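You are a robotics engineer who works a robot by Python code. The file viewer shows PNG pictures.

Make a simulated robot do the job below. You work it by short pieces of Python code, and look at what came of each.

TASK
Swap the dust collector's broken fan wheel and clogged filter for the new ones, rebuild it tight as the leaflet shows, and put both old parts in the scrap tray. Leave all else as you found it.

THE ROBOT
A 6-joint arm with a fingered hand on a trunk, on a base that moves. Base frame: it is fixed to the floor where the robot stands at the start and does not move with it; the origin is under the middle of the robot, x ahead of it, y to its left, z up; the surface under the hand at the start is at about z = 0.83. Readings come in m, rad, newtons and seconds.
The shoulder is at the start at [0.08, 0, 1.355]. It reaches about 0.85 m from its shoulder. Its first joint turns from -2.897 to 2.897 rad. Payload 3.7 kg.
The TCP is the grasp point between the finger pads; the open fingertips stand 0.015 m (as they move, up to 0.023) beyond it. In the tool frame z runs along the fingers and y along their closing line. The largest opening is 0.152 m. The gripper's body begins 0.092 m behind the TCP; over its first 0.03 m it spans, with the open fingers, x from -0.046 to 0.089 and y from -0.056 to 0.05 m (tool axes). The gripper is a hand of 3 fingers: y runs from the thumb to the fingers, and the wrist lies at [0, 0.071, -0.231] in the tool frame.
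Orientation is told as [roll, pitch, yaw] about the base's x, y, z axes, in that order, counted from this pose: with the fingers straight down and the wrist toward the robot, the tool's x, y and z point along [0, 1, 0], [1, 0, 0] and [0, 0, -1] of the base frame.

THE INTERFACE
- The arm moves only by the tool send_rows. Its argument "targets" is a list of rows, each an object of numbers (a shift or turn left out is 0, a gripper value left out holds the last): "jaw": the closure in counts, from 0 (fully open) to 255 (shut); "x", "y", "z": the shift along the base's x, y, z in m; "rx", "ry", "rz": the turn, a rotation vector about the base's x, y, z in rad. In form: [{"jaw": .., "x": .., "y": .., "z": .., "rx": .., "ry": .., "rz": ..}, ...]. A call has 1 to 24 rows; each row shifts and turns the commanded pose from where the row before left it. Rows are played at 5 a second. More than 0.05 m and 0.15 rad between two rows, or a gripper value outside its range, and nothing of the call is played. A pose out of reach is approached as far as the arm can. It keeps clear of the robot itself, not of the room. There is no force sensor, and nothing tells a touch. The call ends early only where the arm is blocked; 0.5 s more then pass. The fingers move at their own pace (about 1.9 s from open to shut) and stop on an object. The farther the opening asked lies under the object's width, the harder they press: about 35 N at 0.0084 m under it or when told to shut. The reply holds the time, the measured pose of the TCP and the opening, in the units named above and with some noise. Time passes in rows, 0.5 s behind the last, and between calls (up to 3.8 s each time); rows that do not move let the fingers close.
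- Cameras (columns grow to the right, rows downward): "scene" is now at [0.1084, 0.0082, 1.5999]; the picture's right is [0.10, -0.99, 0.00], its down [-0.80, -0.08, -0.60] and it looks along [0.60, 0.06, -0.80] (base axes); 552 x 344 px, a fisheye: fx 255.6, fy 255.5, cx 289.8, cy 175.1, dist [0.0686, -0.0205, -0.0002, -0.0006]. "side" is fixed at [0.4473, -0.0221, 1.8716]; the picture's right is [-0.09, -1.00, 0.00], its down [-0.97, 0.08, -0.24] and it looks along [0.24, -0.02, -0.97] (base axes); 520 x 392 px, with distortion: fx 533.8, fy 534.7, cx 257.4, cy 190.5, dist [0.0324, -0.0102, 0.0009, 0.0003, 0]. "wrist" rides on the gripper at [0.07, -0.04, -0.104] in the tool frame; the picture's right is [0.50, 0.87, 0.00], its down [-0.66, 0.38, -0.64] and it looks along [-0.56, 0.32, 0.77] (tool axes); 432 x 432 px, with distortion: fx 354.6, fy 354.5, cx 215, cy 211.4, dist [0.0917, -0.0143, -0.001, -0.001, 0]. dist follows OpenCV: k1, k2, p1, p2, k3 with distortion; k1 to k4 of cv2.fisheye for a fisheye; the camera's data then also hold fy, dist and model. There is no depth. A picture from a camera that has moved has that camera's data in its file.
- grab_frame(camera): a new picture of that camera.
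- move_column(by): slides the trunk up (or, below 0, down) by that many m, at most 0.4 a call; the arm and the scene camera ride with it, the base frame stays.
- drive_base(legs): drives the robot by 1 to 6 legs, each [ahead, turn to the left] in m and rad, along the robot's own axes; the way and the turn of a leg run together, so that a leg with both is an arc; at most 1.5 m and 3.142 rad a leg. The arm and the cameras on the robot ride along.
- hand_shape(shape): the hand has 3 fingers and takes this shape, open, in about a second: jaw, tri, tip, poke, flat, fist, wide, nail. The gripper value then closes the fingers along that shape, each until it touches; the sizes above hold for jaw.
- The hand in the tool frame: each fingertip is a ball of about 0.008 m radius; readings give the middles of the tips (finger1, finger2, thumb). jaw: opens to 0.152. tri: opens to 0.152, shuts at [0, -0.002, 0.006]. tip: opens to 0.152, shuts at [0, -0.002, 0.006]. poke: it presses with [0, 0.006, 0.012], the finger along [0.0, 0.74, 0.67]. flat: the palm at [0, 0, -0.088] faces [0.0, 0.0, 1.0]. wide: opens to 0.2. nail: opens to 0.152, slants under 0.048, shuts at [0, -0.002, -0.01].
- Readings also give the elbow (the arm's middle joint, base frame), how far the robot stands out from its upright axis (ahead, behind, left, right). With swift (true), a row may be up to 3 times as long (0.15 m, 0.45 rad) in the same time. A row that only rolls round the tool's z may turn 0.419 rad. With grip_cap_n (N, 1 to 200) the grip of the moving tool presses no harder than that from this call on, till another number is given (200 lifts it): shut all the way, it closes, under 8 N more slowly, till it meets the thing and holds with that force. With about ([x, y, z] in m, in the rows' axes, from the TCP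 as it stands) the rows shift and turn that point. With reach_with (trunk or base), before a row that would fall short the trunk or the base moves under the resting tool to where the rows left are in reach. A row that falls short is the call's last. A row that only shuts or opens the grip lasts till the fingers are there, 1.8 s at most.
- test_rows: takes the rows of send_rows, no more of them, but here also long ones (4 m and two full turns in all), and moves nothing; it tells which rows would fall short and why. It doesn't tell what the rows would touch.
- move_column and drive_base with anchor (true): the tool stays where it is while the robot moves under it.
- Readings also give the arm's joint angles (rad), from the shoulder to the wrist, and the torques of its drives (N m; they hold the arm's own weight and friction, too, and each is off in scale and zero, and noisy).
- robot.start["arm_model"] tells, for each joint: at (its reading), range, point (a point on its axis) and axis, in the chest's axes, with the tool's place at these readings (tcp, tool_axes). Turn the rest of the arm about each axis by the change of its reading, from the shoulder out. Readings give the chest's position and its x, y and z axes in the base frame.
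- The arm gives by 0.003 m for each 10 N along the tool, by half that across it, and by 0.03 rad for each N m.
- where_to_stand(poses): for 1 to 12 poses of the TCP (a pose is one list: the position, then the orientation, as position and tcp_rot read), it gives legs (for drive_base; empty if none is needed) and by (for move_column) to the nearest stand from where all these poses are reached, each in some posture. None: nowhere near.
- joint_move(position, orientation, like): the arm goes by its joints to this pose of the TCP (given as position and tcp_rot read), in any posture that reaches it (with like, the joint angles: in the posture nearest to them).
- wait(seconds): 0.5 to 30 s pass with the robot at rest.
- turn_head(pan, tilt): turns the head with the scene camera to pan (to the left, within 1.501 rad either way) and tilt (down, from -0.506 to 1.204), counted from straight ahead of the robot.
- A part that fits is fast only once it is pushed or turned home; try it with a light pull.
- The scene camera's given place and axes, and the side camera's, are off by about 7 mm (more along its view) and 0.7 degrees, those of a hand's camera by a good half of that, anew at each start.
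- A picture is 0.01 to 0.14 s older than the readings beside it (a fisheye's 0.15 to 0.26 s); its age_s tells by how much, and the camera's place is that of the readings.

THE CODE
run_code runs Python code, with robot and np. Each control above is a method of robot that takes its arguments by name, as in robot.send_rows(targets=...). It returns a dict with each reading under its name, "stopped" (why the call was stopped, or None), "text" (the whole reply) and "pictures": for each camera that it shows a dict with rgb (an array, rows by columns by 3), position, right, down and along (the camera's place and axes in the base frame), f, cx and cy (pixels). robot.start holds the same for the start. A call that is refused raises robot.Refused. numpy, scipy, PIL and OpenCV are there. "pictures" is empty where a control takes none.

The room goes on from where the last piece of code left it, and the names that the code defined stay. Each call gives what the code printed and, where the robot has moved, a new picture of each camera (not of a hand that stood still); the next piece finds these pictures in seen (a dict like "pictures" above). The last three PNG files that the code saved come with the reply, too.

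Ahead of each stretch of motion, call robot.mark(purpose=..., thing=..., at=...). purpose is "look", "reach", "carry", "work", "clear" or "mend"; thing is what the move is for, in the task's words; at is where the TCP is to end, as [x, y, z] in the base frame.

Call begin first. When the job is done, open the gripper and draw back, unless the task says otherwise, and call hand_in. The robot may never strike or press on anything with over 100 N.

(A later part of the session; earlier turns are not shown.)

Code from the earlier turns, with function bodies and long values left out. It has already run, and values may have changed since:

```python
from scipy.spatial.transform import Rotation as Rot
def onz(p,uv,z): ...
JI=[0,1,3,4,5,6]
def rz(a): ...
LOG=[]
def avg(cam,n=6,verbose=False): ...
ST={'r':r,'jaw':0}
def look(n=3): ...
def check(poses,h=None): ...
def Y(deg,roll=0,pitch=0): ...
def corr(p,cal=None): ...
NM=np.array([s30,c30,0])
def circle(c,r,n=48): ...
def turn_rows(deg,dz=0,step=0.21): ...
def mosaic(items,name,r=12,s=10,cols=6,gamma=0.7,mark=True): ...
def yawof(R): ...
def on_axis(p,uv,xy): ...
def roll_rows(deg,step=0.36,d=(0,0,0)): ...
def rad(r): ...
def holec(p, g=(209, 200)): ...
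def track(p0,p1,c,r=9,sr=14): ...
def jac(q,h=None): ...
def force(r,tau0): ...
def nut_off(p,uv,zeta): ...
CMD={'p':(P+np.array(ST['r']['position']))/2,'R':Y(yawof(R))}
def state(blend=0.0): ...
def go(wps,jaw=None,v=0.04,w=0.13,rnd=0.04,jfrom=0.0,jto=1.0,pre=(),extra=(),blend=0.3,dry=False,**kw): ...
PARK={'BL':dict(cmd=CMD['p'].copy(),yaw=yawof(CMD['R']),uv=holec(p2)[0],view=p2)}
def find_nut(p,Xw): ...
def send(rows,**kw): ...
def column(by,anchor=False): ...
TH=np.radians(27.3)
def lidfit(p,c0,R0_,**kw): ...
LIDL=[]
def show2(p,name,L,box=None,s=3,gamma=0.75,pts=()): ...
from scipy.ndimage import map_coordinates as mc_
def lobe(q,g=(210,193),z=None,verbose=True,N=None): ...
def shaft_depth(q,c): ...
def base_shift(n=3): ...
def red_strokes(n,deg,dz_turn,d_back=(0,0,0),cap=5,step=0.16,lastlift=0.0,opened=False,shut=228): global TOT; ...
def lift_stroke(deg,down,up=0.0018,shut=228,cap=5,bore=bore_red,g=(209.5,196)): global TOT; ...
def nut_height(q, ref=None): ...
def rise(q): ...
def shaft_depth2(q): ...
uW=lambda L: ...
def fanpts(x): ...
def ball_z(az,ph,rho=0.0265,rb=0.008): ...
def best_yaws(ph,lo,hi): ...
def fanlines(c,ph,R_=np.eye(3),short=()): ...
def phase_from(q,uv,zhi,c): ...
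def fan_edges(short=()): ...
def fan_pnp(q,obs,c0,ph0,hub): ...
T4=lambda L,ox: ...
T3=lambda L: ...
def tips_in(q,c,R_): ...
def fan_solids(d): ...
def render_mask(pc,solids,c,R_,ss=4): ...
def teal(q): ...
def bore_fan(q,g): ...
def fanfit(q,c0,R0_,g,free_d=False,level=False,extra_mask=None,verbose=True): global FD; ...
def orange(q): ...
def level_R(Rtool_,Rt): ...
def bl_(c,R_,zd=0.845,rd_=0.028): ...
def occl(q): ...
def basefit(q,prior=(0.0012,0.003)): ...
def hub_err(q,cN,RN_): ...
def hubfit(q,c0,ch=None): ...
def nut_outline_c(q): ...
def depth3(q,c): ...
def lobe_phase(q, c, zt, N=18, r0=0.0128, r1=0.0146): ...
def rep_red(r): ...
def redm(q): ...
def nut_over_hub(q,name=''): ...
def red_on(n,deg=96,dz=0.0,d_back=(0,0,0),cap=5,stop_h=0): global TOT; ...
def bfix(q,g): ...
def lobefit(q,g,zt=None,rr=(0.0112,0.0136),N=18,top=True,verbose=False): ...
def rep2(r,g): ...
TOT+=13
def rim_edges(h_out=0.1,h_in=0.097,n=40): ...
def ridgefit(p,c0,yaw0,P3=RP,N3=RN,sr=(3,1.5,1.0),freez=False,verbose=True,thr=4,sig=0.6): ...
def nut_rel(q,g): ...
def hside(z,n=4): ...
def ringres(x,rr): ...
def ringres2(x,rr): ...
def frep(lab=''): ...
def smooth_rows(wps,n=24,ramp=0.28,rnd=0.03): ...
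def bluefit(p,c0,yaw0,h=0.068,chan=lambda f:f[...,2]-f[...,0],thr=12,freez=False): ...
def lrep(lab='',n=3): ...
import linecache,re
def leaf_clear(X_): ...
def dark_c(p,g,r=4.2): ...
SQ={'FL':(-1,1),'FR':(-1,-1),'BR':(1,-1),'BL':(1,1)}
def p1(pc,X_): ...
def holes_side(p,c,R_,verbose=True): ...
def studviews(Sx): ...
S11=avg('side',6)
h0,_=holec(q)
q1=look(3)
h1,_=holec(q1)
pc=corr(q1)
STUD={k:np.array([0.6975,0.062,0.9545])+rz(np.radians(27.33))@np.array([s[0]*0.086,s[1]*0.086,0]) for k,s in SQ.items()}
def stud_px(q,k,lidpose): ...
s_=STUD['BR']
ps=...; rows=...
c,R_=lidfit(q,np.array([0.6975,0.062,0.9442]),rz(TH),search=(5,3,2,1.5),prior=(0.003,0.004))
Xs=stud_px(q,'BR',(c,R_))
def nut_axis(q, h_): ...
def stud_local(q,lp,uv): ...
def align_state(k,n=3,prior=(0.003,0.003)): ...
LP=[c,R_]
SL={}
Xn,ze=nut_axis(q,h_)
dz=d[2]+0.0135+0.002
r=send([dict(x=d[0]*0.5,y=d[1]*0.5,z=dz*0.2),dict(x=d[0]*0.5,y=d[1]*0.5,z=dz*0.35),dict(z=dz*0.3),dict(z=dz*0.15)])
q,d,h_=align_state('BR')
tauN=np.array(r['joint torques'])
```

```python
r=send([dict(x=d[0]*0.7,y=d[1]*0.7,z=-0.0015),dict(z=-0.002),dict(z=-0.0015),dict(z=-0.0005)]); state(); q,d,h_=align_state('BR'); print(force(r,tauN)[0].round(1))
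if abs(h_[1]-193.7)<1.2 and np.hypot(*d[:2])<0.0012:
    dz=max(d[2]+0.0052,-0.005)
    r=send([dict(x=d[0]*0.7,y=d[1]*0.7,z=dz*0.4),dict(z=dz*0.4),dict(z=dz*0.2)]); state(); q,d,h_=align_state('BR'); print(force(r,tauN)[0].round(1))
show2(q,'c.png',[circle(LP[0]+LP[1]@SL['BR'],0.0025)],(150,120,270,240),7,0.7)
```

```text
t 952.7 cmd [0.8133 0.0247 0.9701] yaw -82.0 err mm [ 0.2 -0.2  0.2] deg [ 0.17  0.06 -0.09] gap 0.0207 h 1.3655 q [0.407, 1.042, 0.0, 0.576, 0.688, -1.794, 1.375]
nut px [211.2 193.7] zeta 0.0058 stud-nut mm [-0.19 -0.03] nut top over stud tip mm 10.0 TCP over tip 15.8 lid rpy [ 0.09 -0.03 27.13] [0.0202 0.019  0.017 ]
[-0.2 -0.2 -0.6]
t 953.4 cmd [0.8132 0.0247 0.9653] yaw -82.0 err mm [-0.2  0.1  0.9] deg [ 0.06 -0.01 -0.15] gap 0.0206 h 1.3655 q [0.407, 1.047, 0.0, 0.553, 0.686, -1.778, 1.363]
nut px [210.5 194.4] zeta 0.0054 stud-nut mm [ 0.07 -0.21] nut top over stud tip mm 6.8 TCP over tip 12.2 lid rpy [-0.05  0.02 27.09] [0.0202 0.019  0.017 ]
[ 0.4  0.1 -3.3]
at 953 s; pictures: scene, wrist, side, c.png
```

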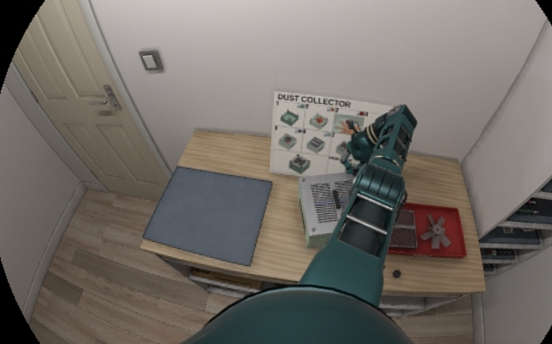

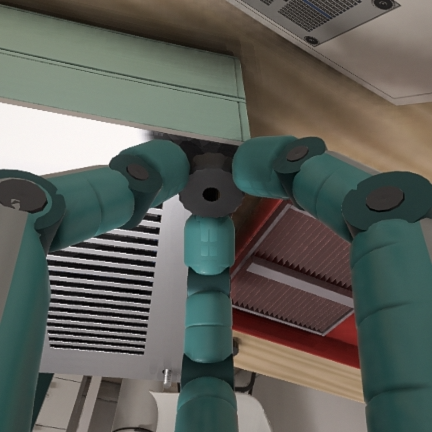

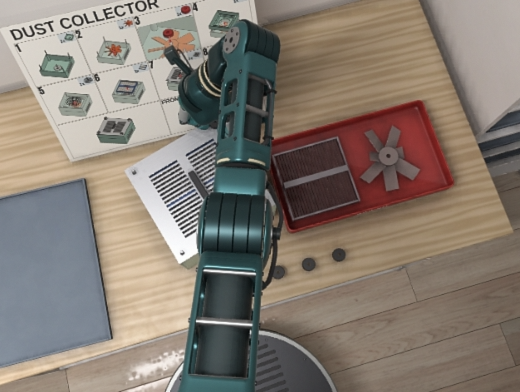

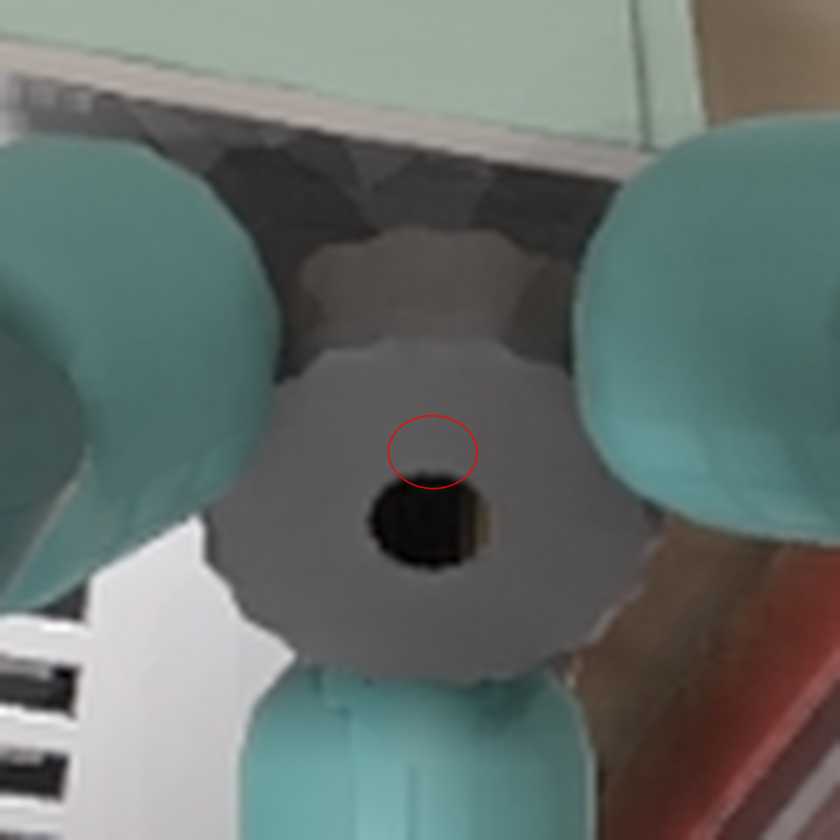

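```python
S12=avg('side',4)
def lid_shift():
    Sx=avg('side',3); out=[]
    for c_ in [(150,176),(186,236),(213,140),(250,195),(134,171),(181,251),(265,200)]:
        u,s=track(S11,Sx,c_,r=5,sr=6)
        if s>0.9: out.append(u-c_)
    return (np.round(np.median(out,0),2),len(out)) if out else (np.zeros(2),0)
def nrep(k,r):
    q=look(3); h_,_=holec(q); q['tau']=np.array(r['joint torques']); q['q']=np.array(r['joint angles']); q['h']=h_
    c,R_=lidfit(q,LP[0],rz(TH),search=(4,3,2,1.5),prior=(0.003,0.003),verbose=False); Xs=c+R_@SL[k]; Xn=on_axis(q,h_,Xs); q['zt']=Xn[2]
    e=((q['P']+np.array(r['position']))/2-CMD['p'])*1000; ls=lid_shift(); off_=(Xs-q['P'])*1000
    print('TOT',TOT,'t',r['t'],'z %.4f'%CMD['p'][2],'px',h_.round(1),'over tip %.2f'%((Xn[2]-Xs[2])*1000),'stud-TCP',off_.round(1),'rad',rad(r)[0],'err',e.round(1),'tau7',r['joint torques'][-1],'lid',ls)
    bad=bool(r['stopped']) or abs(h_[0]-209.5)>6 or abs(h_[1]-197)>8 or np.ptp(rad(r)[0])>0.005 or np.hypot(*e[:2])>3.2 or np.abs(ls[0]).max()>0.6
    VN.append(q); return q,(Xn[2]-Xs[2])*1000,bad
def nstrokes(k,n,deg,d_back=(0,0,0),cap=5,dz=0.0,stop=0):
    global TOT
    for i in range(n):
        rows=[dict(jaw=188)]+roll_rows(deg,0.3,d=d_back if i==0 else (0,0,0))+[dict(z=0.0),dict(jaw=236)]+turn_rows(-deg,dz,0.16)
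        r=send(rows,grip_cap_n=cap); TOT+=deg; q,hh,bad=nrep(k,r)
        if bad or hh<stop: print('CHECK'); break
VN=[]; TOT=0
robot.mark(purpose="work",thing="thumb nut (back right): screw on tight",at=[0.8132,0.0247,0.964])
r=send(turn_rows(-87,-0.0004,0.14),grip_cap_n=5); TOT+=87; q,hh,bad=nrep('BR',r)
if not bad: nstrokes('BR',2,87,d_back=(0,0,-0.0004))
mosaic([('',x,x['h']) for x in VN],'c.png',r=45,s=5,cols=3,gamma=0.6)
```

```text
TOT 87 t 956.3 z 0.9649 px [210.9 194.3] over tip 6.57 stud-TCP [ -0.1  -0.7 -11.5] rad [0.0189 0.019  0.017 ] err [1.3 1.  1.6] tau7 -0.08 lid (array([-0.01,  0.01]), 6)
TOT 174 t 962.3 z 0.9645 px [209.5 196.8] over tip 6.23 stud-TCP [ 0.4 -0.4 -9.3] rad [0.0182 0.019  0.0188] err [ 0.7 -0.3 -0.6] tau7 -0.07 lid (array([-0.01,  0.01]), 6)
TOT 261 t 968.4 z 0.9645 px [209.6 196.8] over tip 6.06 stud-TCP [ 0.1 -0.2 -9.7] rad [0.0191 0.0183 0.0188] err [ 0.9 -0.3 -0.9] tau7 -0.09 lid (array([-0.02,  0.01]), 6)
at 968 s; pictures: scene, wrist, side, c.png
```

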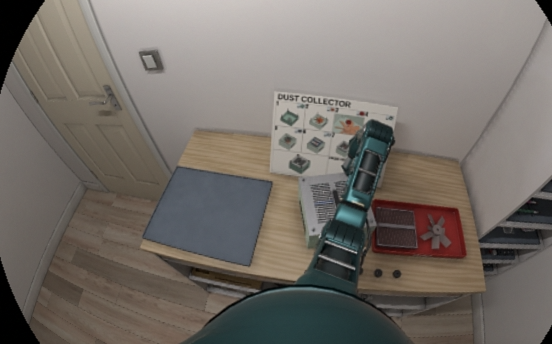

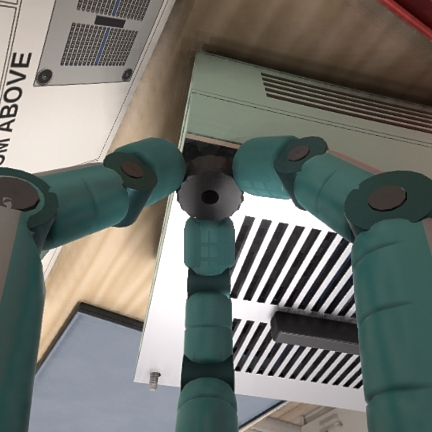

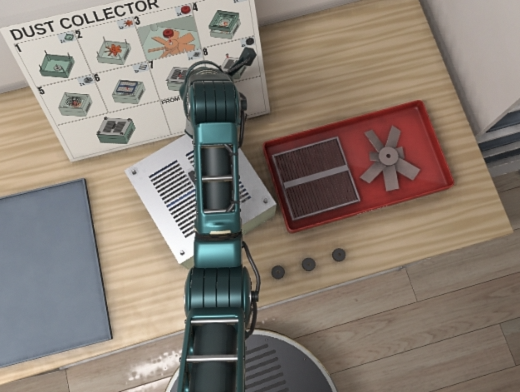

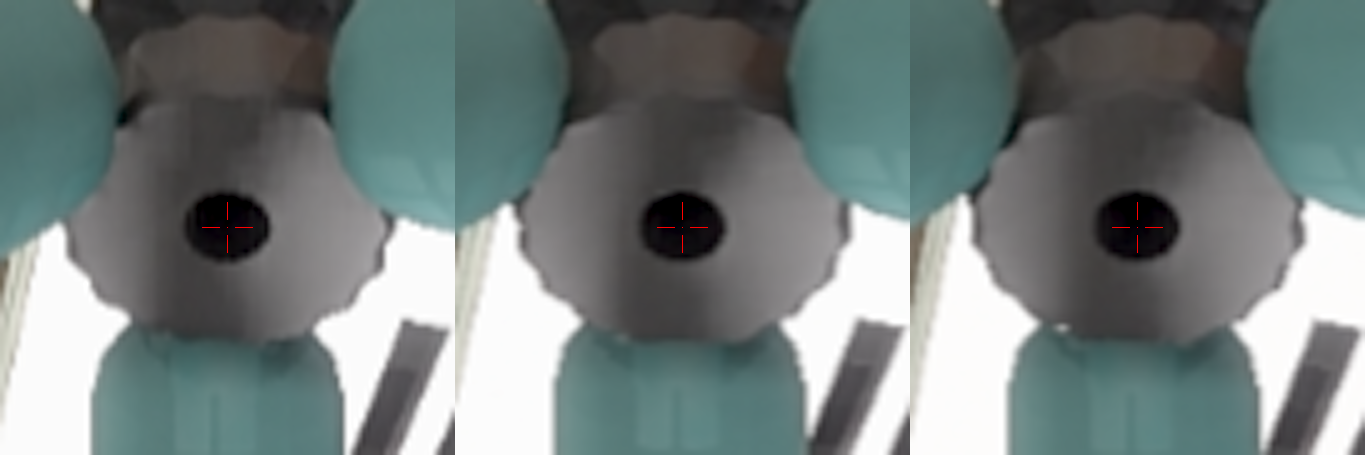

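```python
ref=[(i,x) for i,x in enumerate(LOG[:96]) if np.hypot(*(x['P']-STUD['BR'])[:2])<0.004 and x['P'][2]<0.972]
for i,x in ref[:5]+ref[-3:]:
    h_,_=holec(x); c,R_=lidfit(x,np.array([0.698,0.0615,0.9442]),rz(TH),search=(4,3,2,1.5),prior=(0.003,0.003),verbose=False); Xs=c+R_@np.array([0.086,-0.086,0.0105]); print(i,'yaw %.0f'%yawof(x['R']),h_.round(1),'over tip %.2f'%((on_axis(x,h_,Xs)[2]-Xs[2])*1000))
nstrokes('BR',7,87,d_back=(0,0,-0.0002),stop=4.2)
mosaic([('',x,x['h']) for x in VN[-4:]]+[('ref',x,holec(x)[0]) for i,x in ref[:2]],'c.png',r=25,s=8,cols=3,gamma=0.5)
```

```text
75 yaw -170 [210.1 190.6] over tip 4.33
76 yaw -170 [206.9 193.7] over tip 4.52
77 yaw -83 [206.3 194.3] over tip 3.56
78 yaw -83 [207.9 194.9] over tip 3.89
79 yaw -83 [208.8 196.7] over tip 4.08
88 yaw -83 [209.2 200.3] over tip 6.29
89 yaw -83 [209.7 200.2] over tip 9.24
90 yaw -83 [209.5 200.3] over tip 12.96
TOT 348 t 974.8 z 0.9643 px [210.2 197.1] over tip 5.80 stud-TCP [-0.2 -0.1 -9.5] rad [0.0188 0.0183 0.0186] err [ 1.4 -0.6 -0.6] tau7 0.1 lid (array([-0.01,  0.02]), 6)
TOT 435 t 981.0 z 0.9643 px [208.4 196.2] over tip 5.66 stud-TCP [ 0.4  0.2 -9.7] rad [0.0189 0.0175 0.0189] err [ 0.3 -0.6 -0.9] tau7 0.05 lid (array([-0.01,  0.01]), 6)
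TOT 522 t 988.0 z 0.9643 px [208.5 195.1] over tip 5.52 stud-TCP [ 0.6 -0.3 -9.6] rad [0.0189 0.0187 0.0189] err [ 0.1 -0.1  0.3] tau7 0.17 lid (array([-0.01,  0.01]), 6)
TOT 609 t 994.6 z 0.9643 px [210.2 193.2] over tip 5.12 stud-TCP [  0.2  -0.6 -10.4] rad [0.0189 0.0187 0.0187] err [1.6 1.1 0.6] tau7 -0.02 lid (array([-0.01,  0.02]), 6)
TOT 696 t 1001.0 z 0.9643 px [209.7 192.9] over tip 4.95 stud-TCP [  0.4  -0.5 -10.4] rad [0.0189 0.0187 0.019 ] err [1.2 1.  0.9] tau7 -0.02 lid (array([-0.01,  0.02]), 6)
TOT 783 t 1007.4 z 0.9643 px [210.3 194.6] over tip 4.80 stud-TCP [-0.1 -0.5 -9.7] rad [0.0183 0.0187 0.0185] err [2.  0.6 0.4] tau7 -0.07 lid (array([-0.  ,  0.01]), 6)
TOT 870 t 1013.4 z 0.9643 px [210.6 194.1] over tip 4.46 stud-TCP [ 0.  -0.7 -9.4] rad [0.0202 0.017  0.0171] err [ 1.7  0.9 -0.2] tau7 -0.06 lid (array([-0.  ,  0.02]), 6)
at 1013 s; pictures: scene, wrist, side, c.png
```

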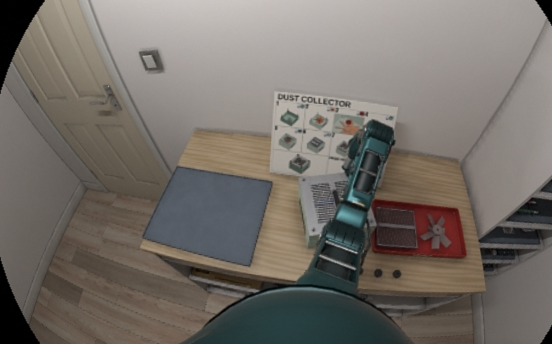

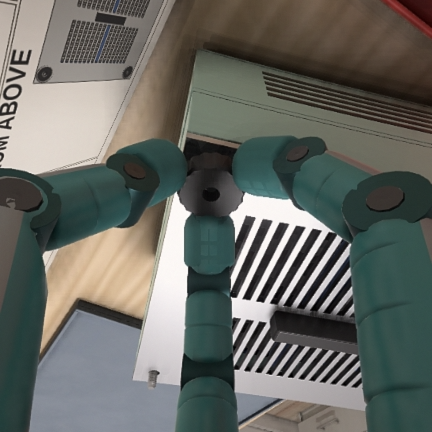

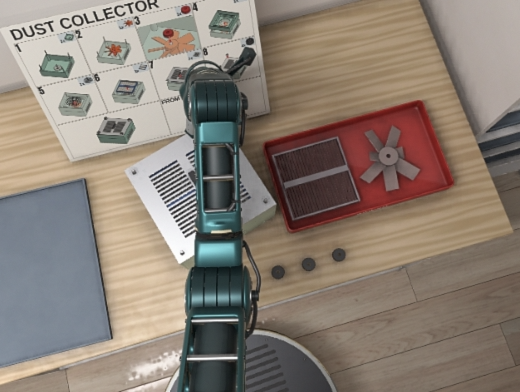

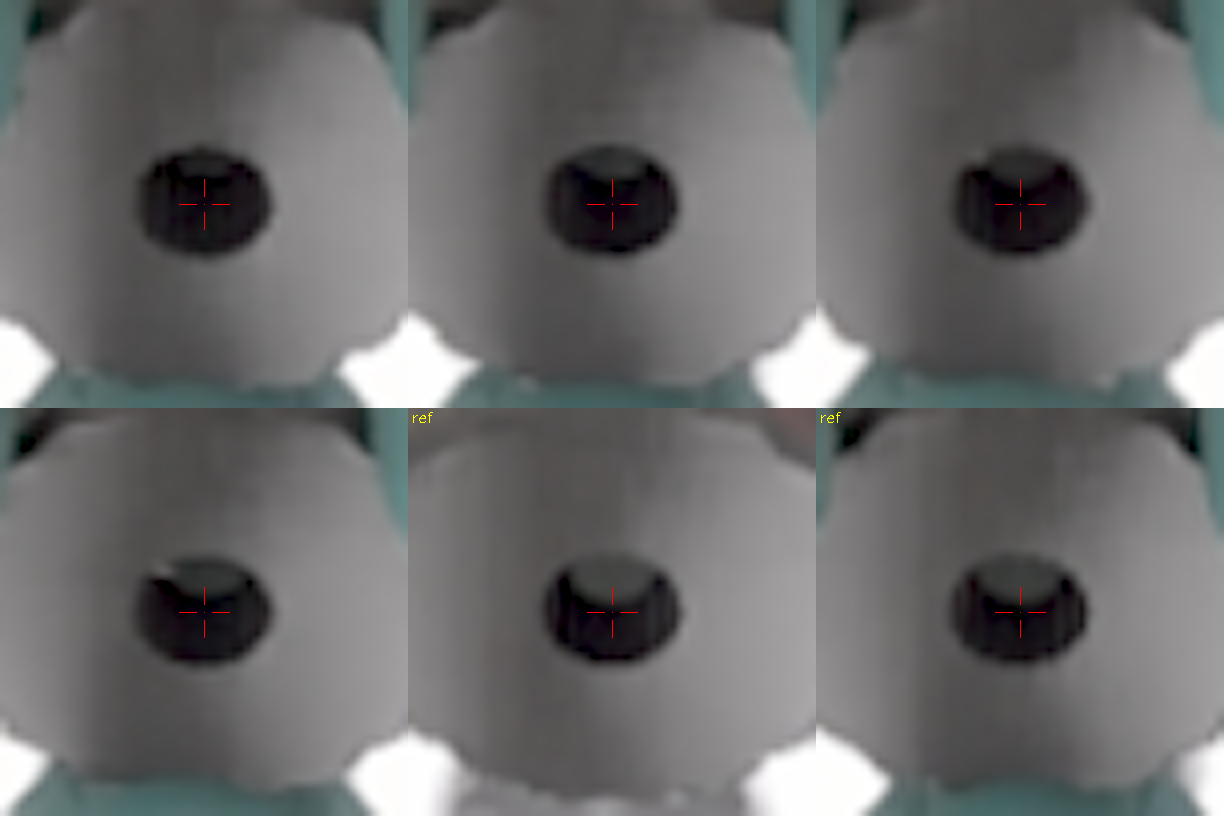

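```python
def depthN(q,c):
    G=q['fl'].mean(2).astype(np.float32); ys=np.arange(-8,11,0.05); v=np.mean([mc_(G,[c[1]+ys,c[0]+dx+0*ys],order=3) for dx in (-1,0,1)],0)
    i0=np.argmin(np.where((ys>1.5)&(ys<4.5),v,1e9)); hi=np.median(v[(ys>-5)&(ys<-3)])
    if hi-v[i0]<5: return None
    k=np.where(v[:i0]>(v[i0]+hi)/2)[0][-1]; k2=i0+np.where(v[i0:]>(v[i0]+v[-25:].mean())/2)[0][0]
    return round(float(ys[k2]-ys[k]),2)
print('ref',[depthN(x,holec(x)[0]) for i,x in ref[:5]],'now',[depthN(x,x['h']) for x in VN[-4:]])
for i in range(2):
    nstrokes('BR',1,87,d_back=(0,0,-0.001) if i==0 else (0,0,0),cap=5); x=VN[-1]; print('   depth',depthN(x,x['h']),'lobe',lobefit(x,x['h'],zt=x['zt']))
mosaic([('',x,x['h']) for x in VN[-2:]]+[('ref',x,holec(x)[0]) for i,x in ref[:1]],'c.png',r=45,s=5,cols=3,gamma=0.5)
```

```text
ref [8.3, 8.35, 8.55, 8.75, 9.35] now [None, 10.15, 9.85, 9.4]
TOT 957 t 1019.5 z 0.9633 px [209.3 196. ] over tip 4.23 stud-TCP [ 0.5 -0.4 -7.7] rad [0.0202 0.0177 0.0187] err [ 0.9  0.2 -0.9] tau7 -0.1 lid (array([-0.  ,  0.02]), 6)
   depth 9.3 lobe [(18.0, 0.44), (16.5, 0.24)]
TOT 1044 t 1025.5 z 0.9633 px [207.9 194.9] over tip 3.93 stud-TCP [ 0.8  0.  -8.3] rad [0.0197 0.0183 0.0187] err [ 0.5  0.2 -0.3] tau7 0.03 lid (array([-0.01,  0.02]), 6)
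   depth 8.7 lobe [(18.7, 0.4), (17.3, 0.3)]
at 1025 s; pictures: scene, wrist, side, c.png
```

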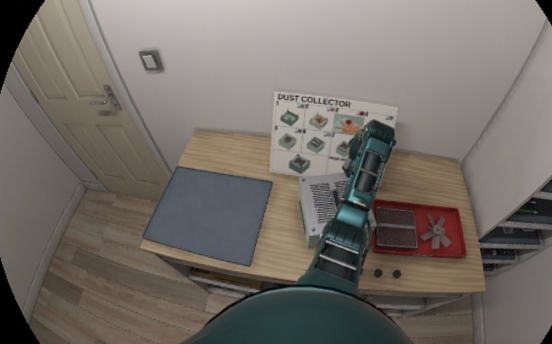

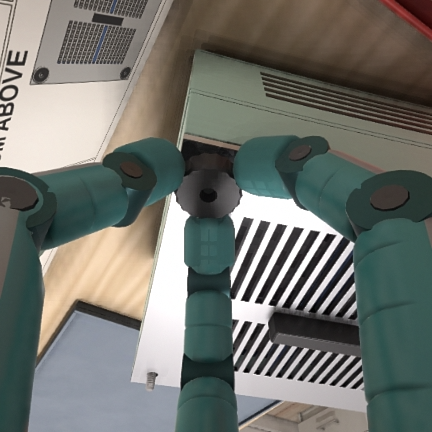

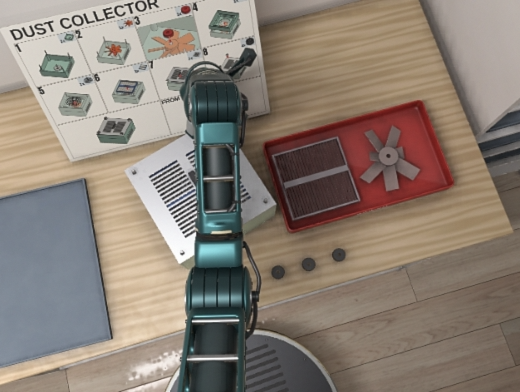

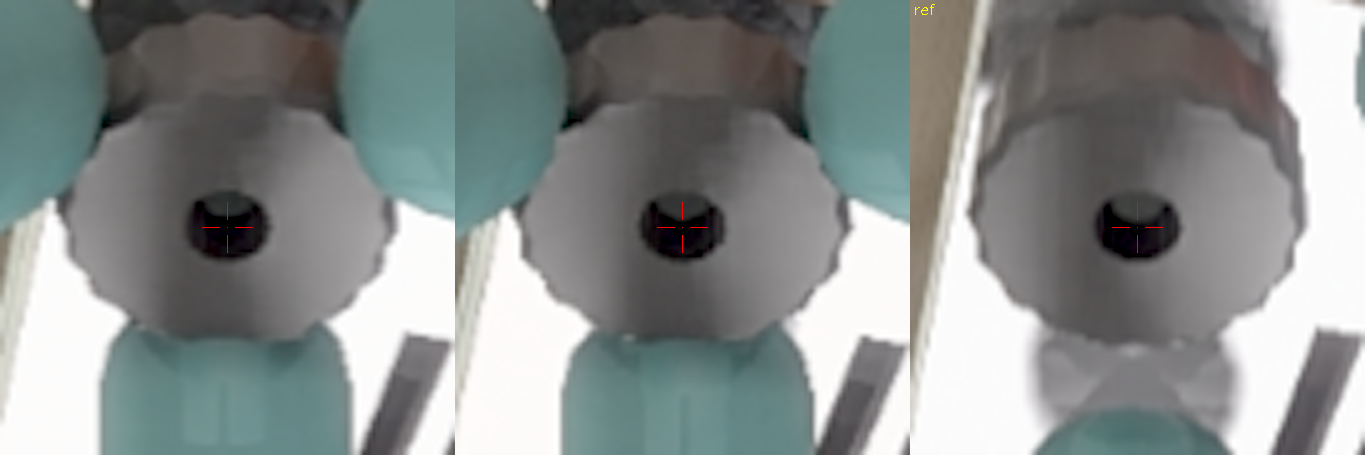

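```python
nstrokes('BR',1,87,d_back=(0.0003,0,0),cap=8); x=VN[-1]; print('   depth',depthN(x,x['h']),'lobe',lobefit(x,x['h'],zt=x['zt']))
def mz(x,free):
    t0=np.mean([f['tau'] for f in free],0); J=jac(x['q']); w=1/np.array([.4,.8,.5,.2,.15,.08]); A=J[[0,1,2,5]].T; dt=(x['tau']-t0)[JI]
    return np.linalg.lstsq(A*w[:,None],dt*w,rcond=None)[0].round(2)
print([mz(x,VN[1:10]) for x in VN[-4:]])
```

```text
TOT 1131 t 1031.6 z 0.9633 px [208.9 195.9] over tip 3.93 stud-TCP [ 0.2  0.2 -8.4] rad [0.018  0.0183 0.0182] err [ 1.3 -0.4 -0. ] tau7 0.16 lid (array([-0.  ,  0.02]), 6)
   depth 8.25 lobe [(13.5, 0.31), (12.7, 0.25)]
[array([-0.37, -0.66, -0.45,  0.01]), array([ 0.83, -0.59,  1.34,  0.04]), array([-0.23,  0.24, -0.03, -0.01]), array([-0.32,  1.25,  1.78, -0.05])]
at 1032 s; pictures: scene, wrist, side
```

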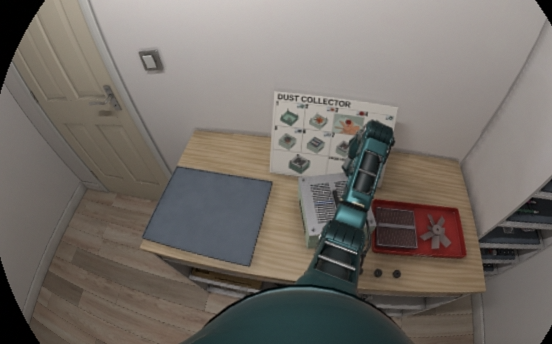

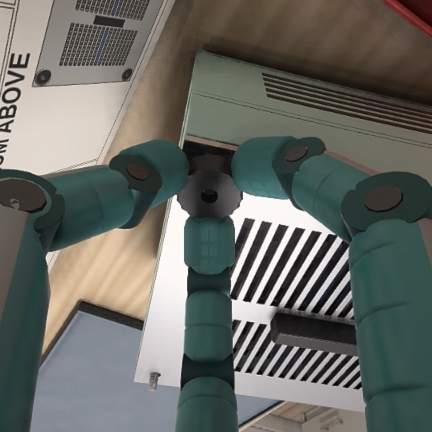

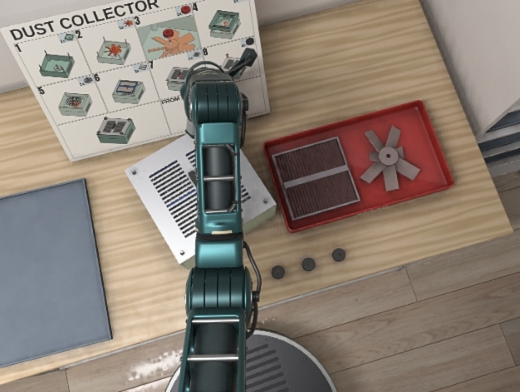

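```python
def phase(x):
    L_=lobefit(x,x['h'],zt=x['zt']); z=sum(w*np.exp(1j*np.radians(p*18)) for p,w in L_); return float(np.degrees(np.angle(z))%360/18),L_
def final_turn(k,back,cap=14,seg=14.0,nmax=6,d_back=(0,0,0),regrip=True,need=2):
    global TOT
    ph0,_=phase(VN[-1]); still=0
    for i in range(nmax):
        rows=([dict(jaw=188)]+roll_rows(back,0.3,d=d_back)+[dict(z=0.0),dict(jaw=236)] if (i==0 and regrip) else [])+turn_rows(-seg,0,0.09)
        r=send(rows,grip_cap_n=cap); TOT+=seg; q,hh,bad=nrep(k,r); ph,L_=phase(q); mv=(ph0-ph+3)%20-3; ph0=ph
        print('      yaw %.0f'%yawof(q['R']),'nut turned %.1f of %.0f'%(mv,seg),L_,'depth',depthN(q,q['h']),'tau',r['joint torques'])
        still=still+1 if abs(mv)<2.5 else 0
        if bad: print('CHECK'); break
        if still>=need: print('STOPPED TURNING'); break
final_turn('BR',86,cap=14,seg=14,nmax=6)
mosaic([('',x,x['h']) for x in VN[-6:]],'c.png',r=45,s=5,cols=3,gamma=0.5)
```

```text
TOT 1145 t 1036.4 z 0.9633 px [209.2 196.6] over tip 3.80 stud-TCP [ 0.1 -0.  -7.7] rad [0.018  0.0174 0.0169] err [-0.3 -0.4 -0.7] tau7 -0.08 lid (array([-0.01,  0.  ]), 5)
      yaw -97 nut turned 12.7 of 14 [(1.4, 0.56), (18.5, 0.29)] depth 8.15 tau [-0.12, 16.47, 0.09, 5.01, 0.65, 0.2, -0.08]
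TOT 1159 t 1038.1 z 0.9633 px [209.2 196.5] over tip 3.90 stud-TCP [ 0.2 -0.1 -7.7] rad [0.018  0.0174 0.0169] err [ 1.1  0.1 -0.4] tau7 0.02 lid (array([-0.02,  0.  ]), 4)
      yaw -111 nut turned 13.4 of 14 [(7.8, 0.58), (5.6, 0.34)] depth 8.1 tau [0.0, 17.79, -0.03, 5.59, 0.81, 0.37, 0.02]
TOT 1173 t 1040.0 z 0.9633 px [209.3 195.6] over tip 3.87 stud-TCP [ 0.1 -0.1 -8.3] rad [0.018  0.0187 0.0169] err [ 0.5  0.1 -0.6] tau7 0.03 lid (array([-0.02,  0.  ]), 4)
      yaw -125 nut turned 12.8 of 14 [(14.6, 0.53), (13.7, 0.36)] depth 7.85 tau [0.36, 17.22, 0.04, 6.04, 0.59, 0.51, 0.03]
TOT 1187 t 1041.3 z 0.9633 px [209.5 195. ] over tip 3.76 stud-TCP [ 0.1 -0.1 -8.6] rad [0.018  0.0187 0.0169] err [ 0.3  0.1 -0.1] tau7 -0.05 lid (array([ 0.01, -0.  ]), 4)
      yaw -139 nut turned 12.8 of 14 [(1.7, 0.59), (0.8, 0.31)] depth 8.15 tau [0.94, 16.75, -0.23, 6.66, 0.38, 0.85, -0.05]
TOT 1201 t 1042.7 z 0.9633 px [209.7 194.7] over tip 3.80 stud-TCP [ 0.3 -0.2 -8.5] rad [0.018  0.0187 0.0169] err [ 0.3 -0.3  0.2] tau7 0.03 lid (array([-0.02, -0.  ]), 5)
      yaw -153 nut turned 12.2 of 14 [(9.2, 0.51), (9.1, 0.33)] depth 7.95 tau [0.4, 17.06, -0.43, 6.84, 0.16, 0.99, 0.03]
TOT 1215 t 1044.0 z 0.9633 px [210.3 194.4] over tip 3.82 stud-TCP [-0.  -0.5 -8.8] rad [0.018  0.0168 0.0169] err [ 1.   0.9 -0.1] tau7 -0.05 lid (array([-0.01, -0.  ]), 6)
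      yaw -167 nut turned 11.3 of 14 [(17.6, 0.46), (18.3, 0.25)] depth 8.1 tau [0.23, 16.51, 0.08, 6.61, 0.05, 0.97, -0.05]
at 1044 s; pictures: scene, wrist, side, c.png
```

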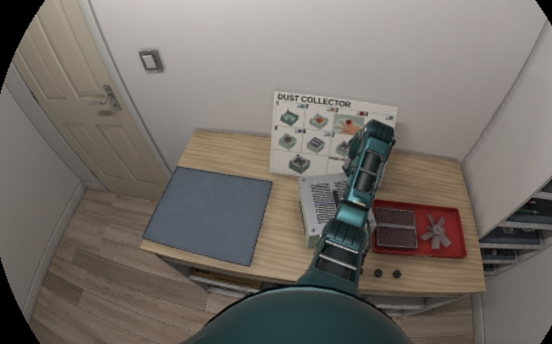

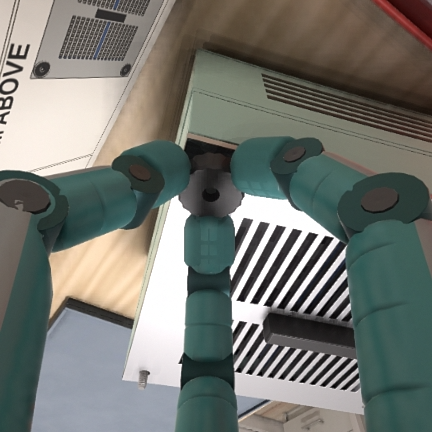

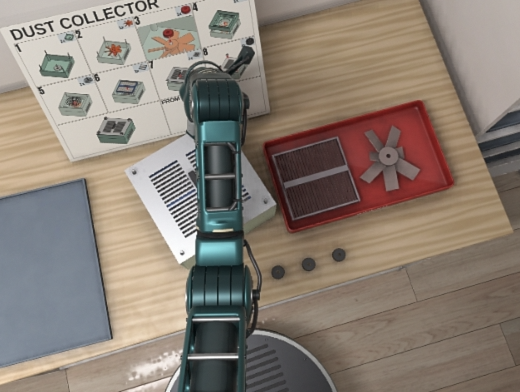

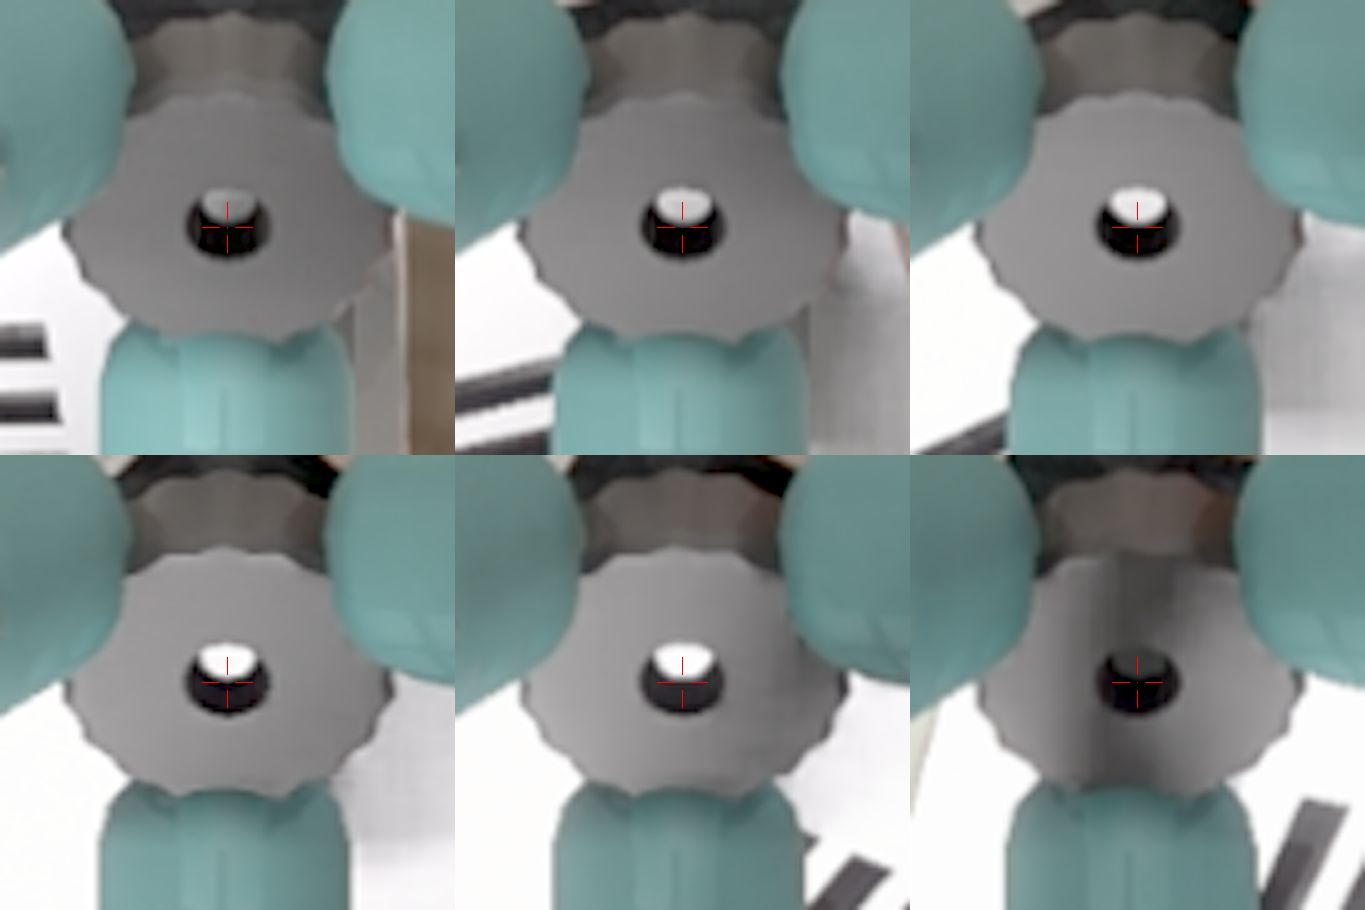

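```python
print(mz(VN[-1],VN[1:10]))
n0=len(VN)
final_turn('BR',84,cap=14,seg=28,nmax=3)
print(mz(VN[-1],VN[1:10]))
mosaic([('',x,x['h']) for x in VN[n0:]],'c.png',r=45,s=5,cols=3,gamma=0.5)
```

```text
[ 0.83 -0.39  5.76 -0.01]
TOT 1243 t 1049.2 z 0.9633 px [212.2 191.3] over tip 3.88 stud-TCP [  0.9  -1.  -10.3] rad [0.018  0.0159 0.0172] err [-0.3  0.6  2. ] tau7 0.28 lid (array([-0.04, -0.03]), 4)
      yaw -111 nut turned 1.7 of 28 [(17.5, 0.43), (14.8, 0.44)] depth 7.7 tau [0.82, 15.5, 0.03, 5.27, 0.19, 0.13, 0.28]
TOT 1271 t 1051.0 z 0.9633 px [211.4 192.6] over tip 3.79 stud-TCP [ -0.3  -0.5 -10.5] rad [0.0186 0.0167 0.0172] err [0.8 0.3 1.5] tau7 0.22 lid (array([-0.09, -0.06]), 4)
      yaw -138 nut turned 1.2 of 28 [(14.8, 0.47), (15.2, 0.27)] depth 7.8 tau [0.31, 13.63, -0.25, 4.79, 0.16, 0.25, 0.22]
STOPPED TURNING
[-1.37  0.1   1.93 -0.17]
at 1051 s; pictures: scene, wrist, side, c.png
```

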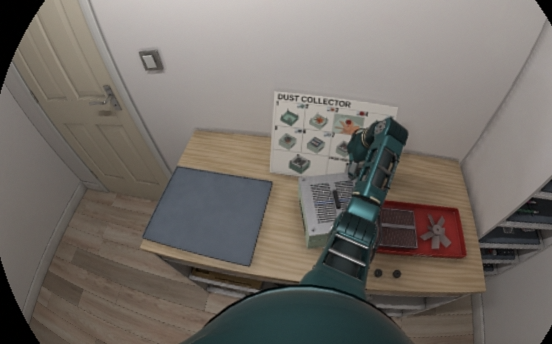

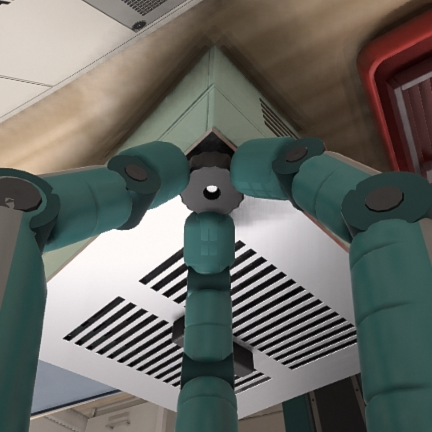

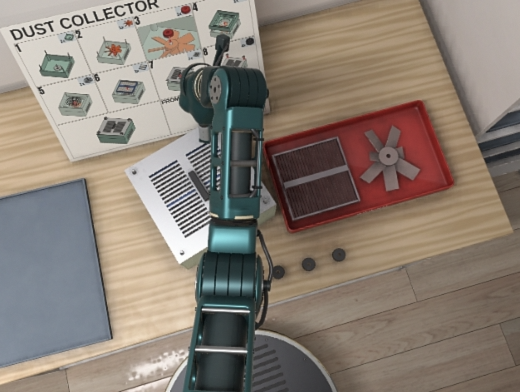

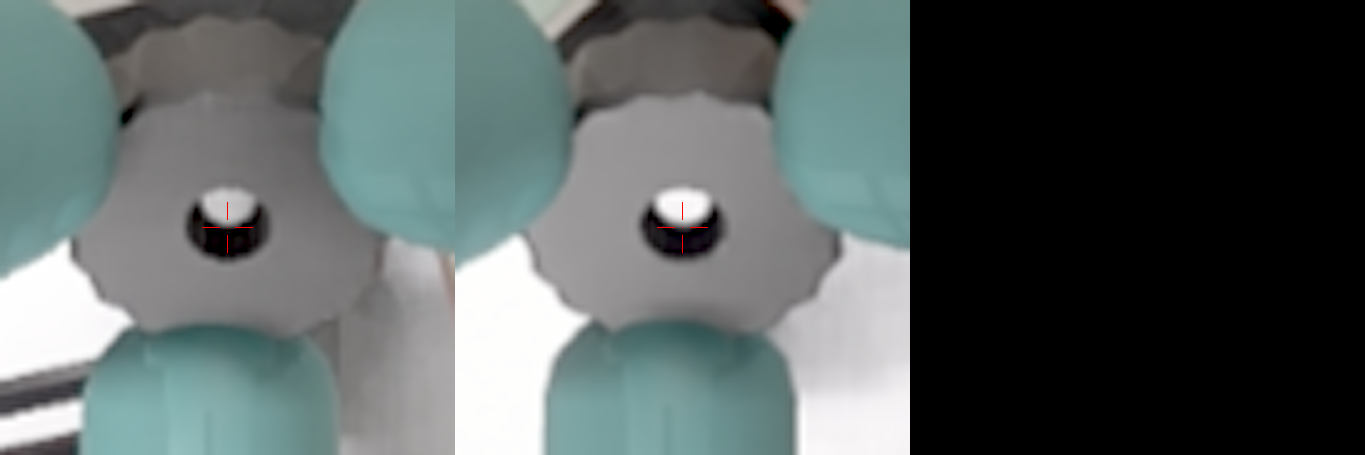

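```python
n0=len(VN)
r=send([dict(jaw=196),dict(z=-0.0004),dict(z=0.0),dict(jaw=236)],grip_cap_n=15); q,hh,bad=nrep('BR',r); print(phase(q))
final_turn('BR',0,cap=15,seg=10,nmax=3,regrip=False)
mosaic([('',x,x['h']) for x in VN[n0:]],'c.png',r=45,s=5,cols=3,gamma=0.5)
```

```text
TOT 1271 t 1053.5 z 0.9629 px [208.2 193.7] over tip 3.71 stud-TCP [ 0.5  0.4 -9.1] rad [0.0186 0.0175 0.0182] err [ 0.7 -0.8  0.5] tau7 0.12 lid (array([-0.03, -0.02]), 4)
(15.720409037811294, [(16.2, 0.4), (15.1, 0.31)])
TOT 1281 t 1054.4 z 0.9629 px [207. 192.] over tip 3.80 stud-TCP [ 1.1  0.5 -9.7] rad [0.0186 0.016  0.0184] err [-0.2 -0.4  0.4] tau7 0.31 lid (array([-0.06, -0.04]), 4)
      yaw -149 nut turned 0.1 of 10 [(15.7, 0.47), (15.4, 0.33)] depth 7.9 tau [-1.61, 14.97, -0.25, 4.81, 0.72, 0.73, 0.31]
TOT 1291 t 1055.5 z 0.9629 px [205.2 190.7] over tip 3.78 stud-TCP [ 2.1  0.4 -9.6] rad [0.0174 0.016  0.0183] err [-0.9 -0.9  1. ] tau7 0.25 lid (array([-0.15, -0.05]), 5)
      yaw -158 nut turned 1.5 of 10 [(14.2, 0.47), (13.9, 0.29)] depth 8.0 tau [-1.12, 15.75, -0.15, 5.21, 0.37, 1.37, 0.25]
STOPPED TURNING
at 1055 s; pictures: scene, wrist, side, c.png
```

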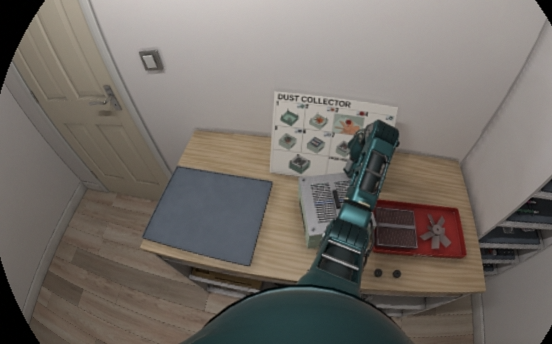

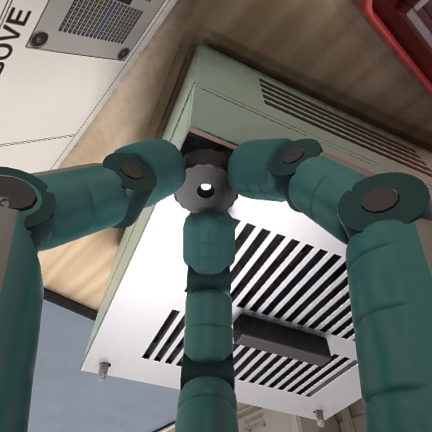

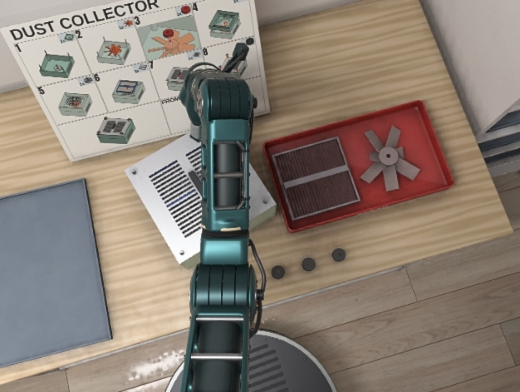

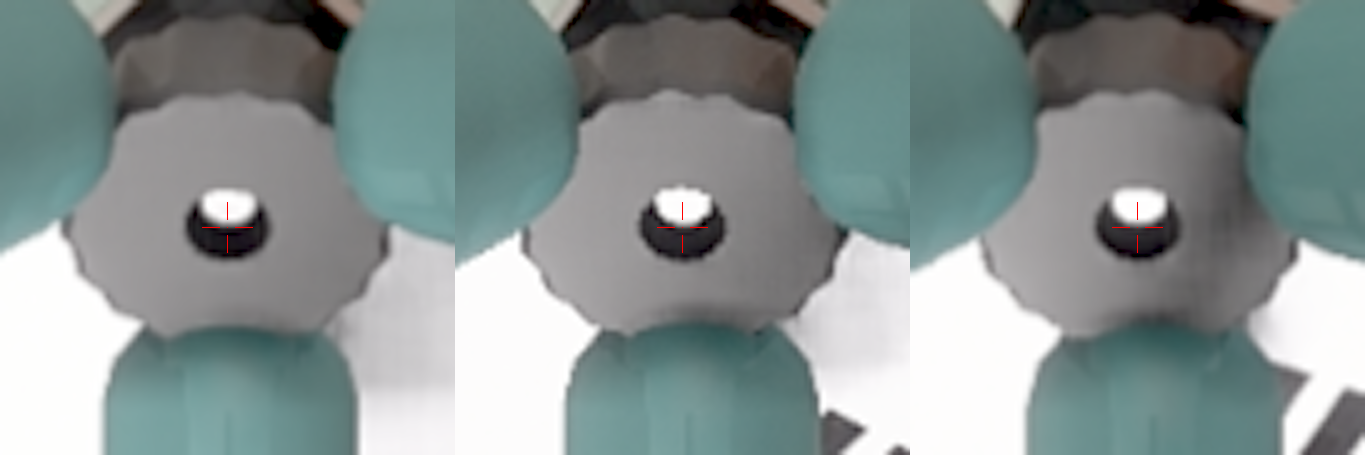

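```python
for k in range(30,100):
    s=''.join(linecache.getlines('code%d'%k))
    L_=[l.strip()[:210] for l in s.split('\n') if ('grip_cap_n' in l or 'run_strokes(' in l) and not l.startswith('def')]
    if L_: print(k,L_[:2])
for i in (75,76,77,78):
    x=LOG[i]; h_,_=holec(x); print(i,lobefit(x,h_,zt=x['P'][2]-0.0055))
```

```text
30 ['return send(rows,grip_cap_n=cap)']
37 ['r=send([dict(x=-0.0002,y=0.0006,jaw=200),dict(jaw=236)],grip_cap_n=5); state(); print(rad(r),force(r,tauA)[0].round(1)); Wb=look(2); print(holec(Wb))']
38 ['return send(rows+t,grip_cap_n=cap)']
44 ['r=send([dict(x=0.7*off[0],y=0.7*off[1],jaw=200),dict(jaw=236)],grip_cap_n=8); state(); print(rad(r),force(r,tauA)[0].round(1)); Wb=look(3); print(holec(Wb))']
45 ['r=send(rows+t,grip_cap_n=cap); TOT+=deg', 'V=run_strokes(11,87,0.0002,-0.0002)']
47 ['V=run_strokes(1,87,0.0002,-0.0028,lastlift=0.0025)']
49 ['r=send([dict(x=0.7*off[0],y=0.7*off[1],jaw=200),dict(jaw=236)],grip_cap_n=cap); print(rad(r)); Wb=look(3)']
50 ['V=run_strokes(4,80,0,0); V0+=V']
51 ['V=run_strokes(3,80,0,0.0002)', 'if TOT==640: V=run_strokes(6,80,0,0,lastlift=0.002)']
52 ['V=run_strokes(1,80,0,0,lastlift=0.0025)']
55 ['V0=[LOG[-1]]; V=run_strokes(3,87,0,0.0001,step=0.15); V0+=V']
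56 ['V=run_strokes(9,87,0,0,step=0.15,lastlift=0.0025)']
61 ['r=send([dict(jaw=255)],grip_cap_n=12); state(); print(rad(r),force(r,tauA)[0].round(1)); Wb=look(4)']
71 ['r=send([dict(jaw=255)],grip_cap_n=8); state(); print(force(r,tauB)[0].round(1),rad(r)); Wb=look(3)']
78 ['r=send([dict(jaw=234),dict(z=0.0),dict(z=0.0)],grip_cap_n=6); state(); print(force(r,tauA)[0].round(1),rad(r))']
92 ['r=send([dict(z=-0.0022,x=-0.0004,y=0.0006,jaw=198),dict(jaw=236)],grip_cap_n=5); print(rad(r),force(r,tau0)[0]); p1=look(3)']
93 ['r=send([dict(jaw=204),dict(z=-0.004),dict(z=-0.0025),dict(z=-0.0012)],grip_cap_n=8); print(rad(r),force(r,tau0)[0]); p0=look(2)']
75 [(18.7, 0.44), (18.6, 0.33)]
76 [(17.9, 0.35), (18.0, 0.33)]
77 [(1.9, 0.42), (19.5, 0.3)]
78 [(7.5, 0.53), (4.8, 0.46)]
at 1055 s; pictures: none, as the robot has not moved
```

```python
DONE={'BR':(TOT,VN[-1])}
def pick_nut(k,mid,yaw,n=16,jaw=188,zg=0.8483):
    pk=PARK[k]['cmd']
    robot.mark(purpose="reach",thing=NM[k],at=[float(pk[0]),float(pk[1]),zg])
    rows,ps=smooth_rows(mid+[((pk[0],pk[1],0.895),Y(yaw)),((pk[0],pk[1],0.868),Y(yaw))],n,rnd=0.03); assert '.' not in check(ps)
    send(rows); state(0.3); q=look(3); N,c_,g_=find_nut(q,[pk[0],pk[1],0.8435]); off_=N-q['P']; print('hover',c_.round(1),g_.round(1),(off_*1000).round(1))
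    assert np.hypot(*off_[:2])<0.005
    go([((CMD['p'][0]+off_[0],CMD['p'][1]+off_[1],zg),Y(yaw))],v=0.01,blend=0); q=look(3); h_,_=holec(q); o=nut_off(q,h_,0.0056); print('down',h_.round(1),(o*1000).round(1),rad(ST['r']))
    assert np.hypot(*o[:2])<0.003
    r=send([dict(x=0.5*o[0],y=0.5*o[1],jaw=200),dict(jaw=236),dict(z=0.0),dict(z=0.0)],grip_cap_n=5); q0_=look(3); h0,_=holec(q0_); print('closed',h0.round(1),rad(r),r['finger_gap'])
    s_=STUD[k]; robot.mark(purpose="carry",thing=NM[k],at=[float(s_[0]),float(s_[1]),0.965])
    r=send([dict(z=0.002),dict(z=0.005),dict(z=0.006),dict(z=0.003)]); q1=look(3); h1,_=holec(q1); print('lifted',h1.round(1),rad(r)[0])
    mosaic([('',q,h_),('',q0_,h0),('',q1,h1)],'c.png',r=55,s=4,cols=3,gamma=0.6)
    return np.abs(h1-h0).max()<1.0
NM={'FL':'thumb nut (front left)','FR':'thumb nut (front right)','BL':'thumb nut (back left)','BR':'thumb nut (back right)'}
robot.mark(purpose="clear",thing=NM['BR'],at=[0.813,0.025,1.07])
send([dict(jaw=188),dict(z=0.0)]); column(1.476-ST['r']['chest position'][2])
qq=look(3); mosaic([('',qq,(210,115))],'w.png',r=45,s=8,cols=1,gamma=0.6)
okk=pick_nut('FL',[((0.66,-0.07,1.03),Y(-165)),((0.555,-0.075,0.985),Y(-170))],-170,n=16); print(okk)
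```

```text
t 1059.4 cmd [0.8135 0.0247 1.075 ] yaw -159.0 err mm [-0.7  0.1 -0.8] deg [ 0.24  0.11 -0.02] gap 0.0388 h 1.4756 q [0.34, 0.675, 0.0, 1.311, 0.297, -1.349, 2.717]
reach ################ max step 0.0338
t 1062.8 cmd [ 0.5447 -0.0698  0.868 ] yaw -170.0 err mm [0.3 0.8 0.3] deg [-0.07  0.01  0.06] gap 0.0388 h 1.4756 q [0.763, -0.127, 0.0, 1.703, 0.487, -1.054, 2.325]
hover [210.1 168.5] [212.  166.3] [ -0.5   0.6 -24.5]
t 1063.7 cmd [ 0.5443 -0.0689  0.8483] yaw -170.0 err mm [-0.7  0.2  0.3] deg [-0.1  -0.08  0.1 ] gap 0.0388 h 1.4756 q [0.763, -0.122, 0.0, 1.625, 0.51, -0.988, 2.281]
down [208.8 193.2] [ 0.4 -0.2 -5.6] (array([0.0276, 0.0271, 0.0279]), array([0.006 , 0.0058, 0.006 ]))
closed [210.2 196.5] (array([0.019 , 0.0199, 0.0178]), array([0.0064, 0.0064, 0.0057])) 0.0216
lifted [210.  196.5] [0.019  0.0199 0.0178]
True
at 1067 s; pictures: scene, wrist, side, w.png, c.png
```

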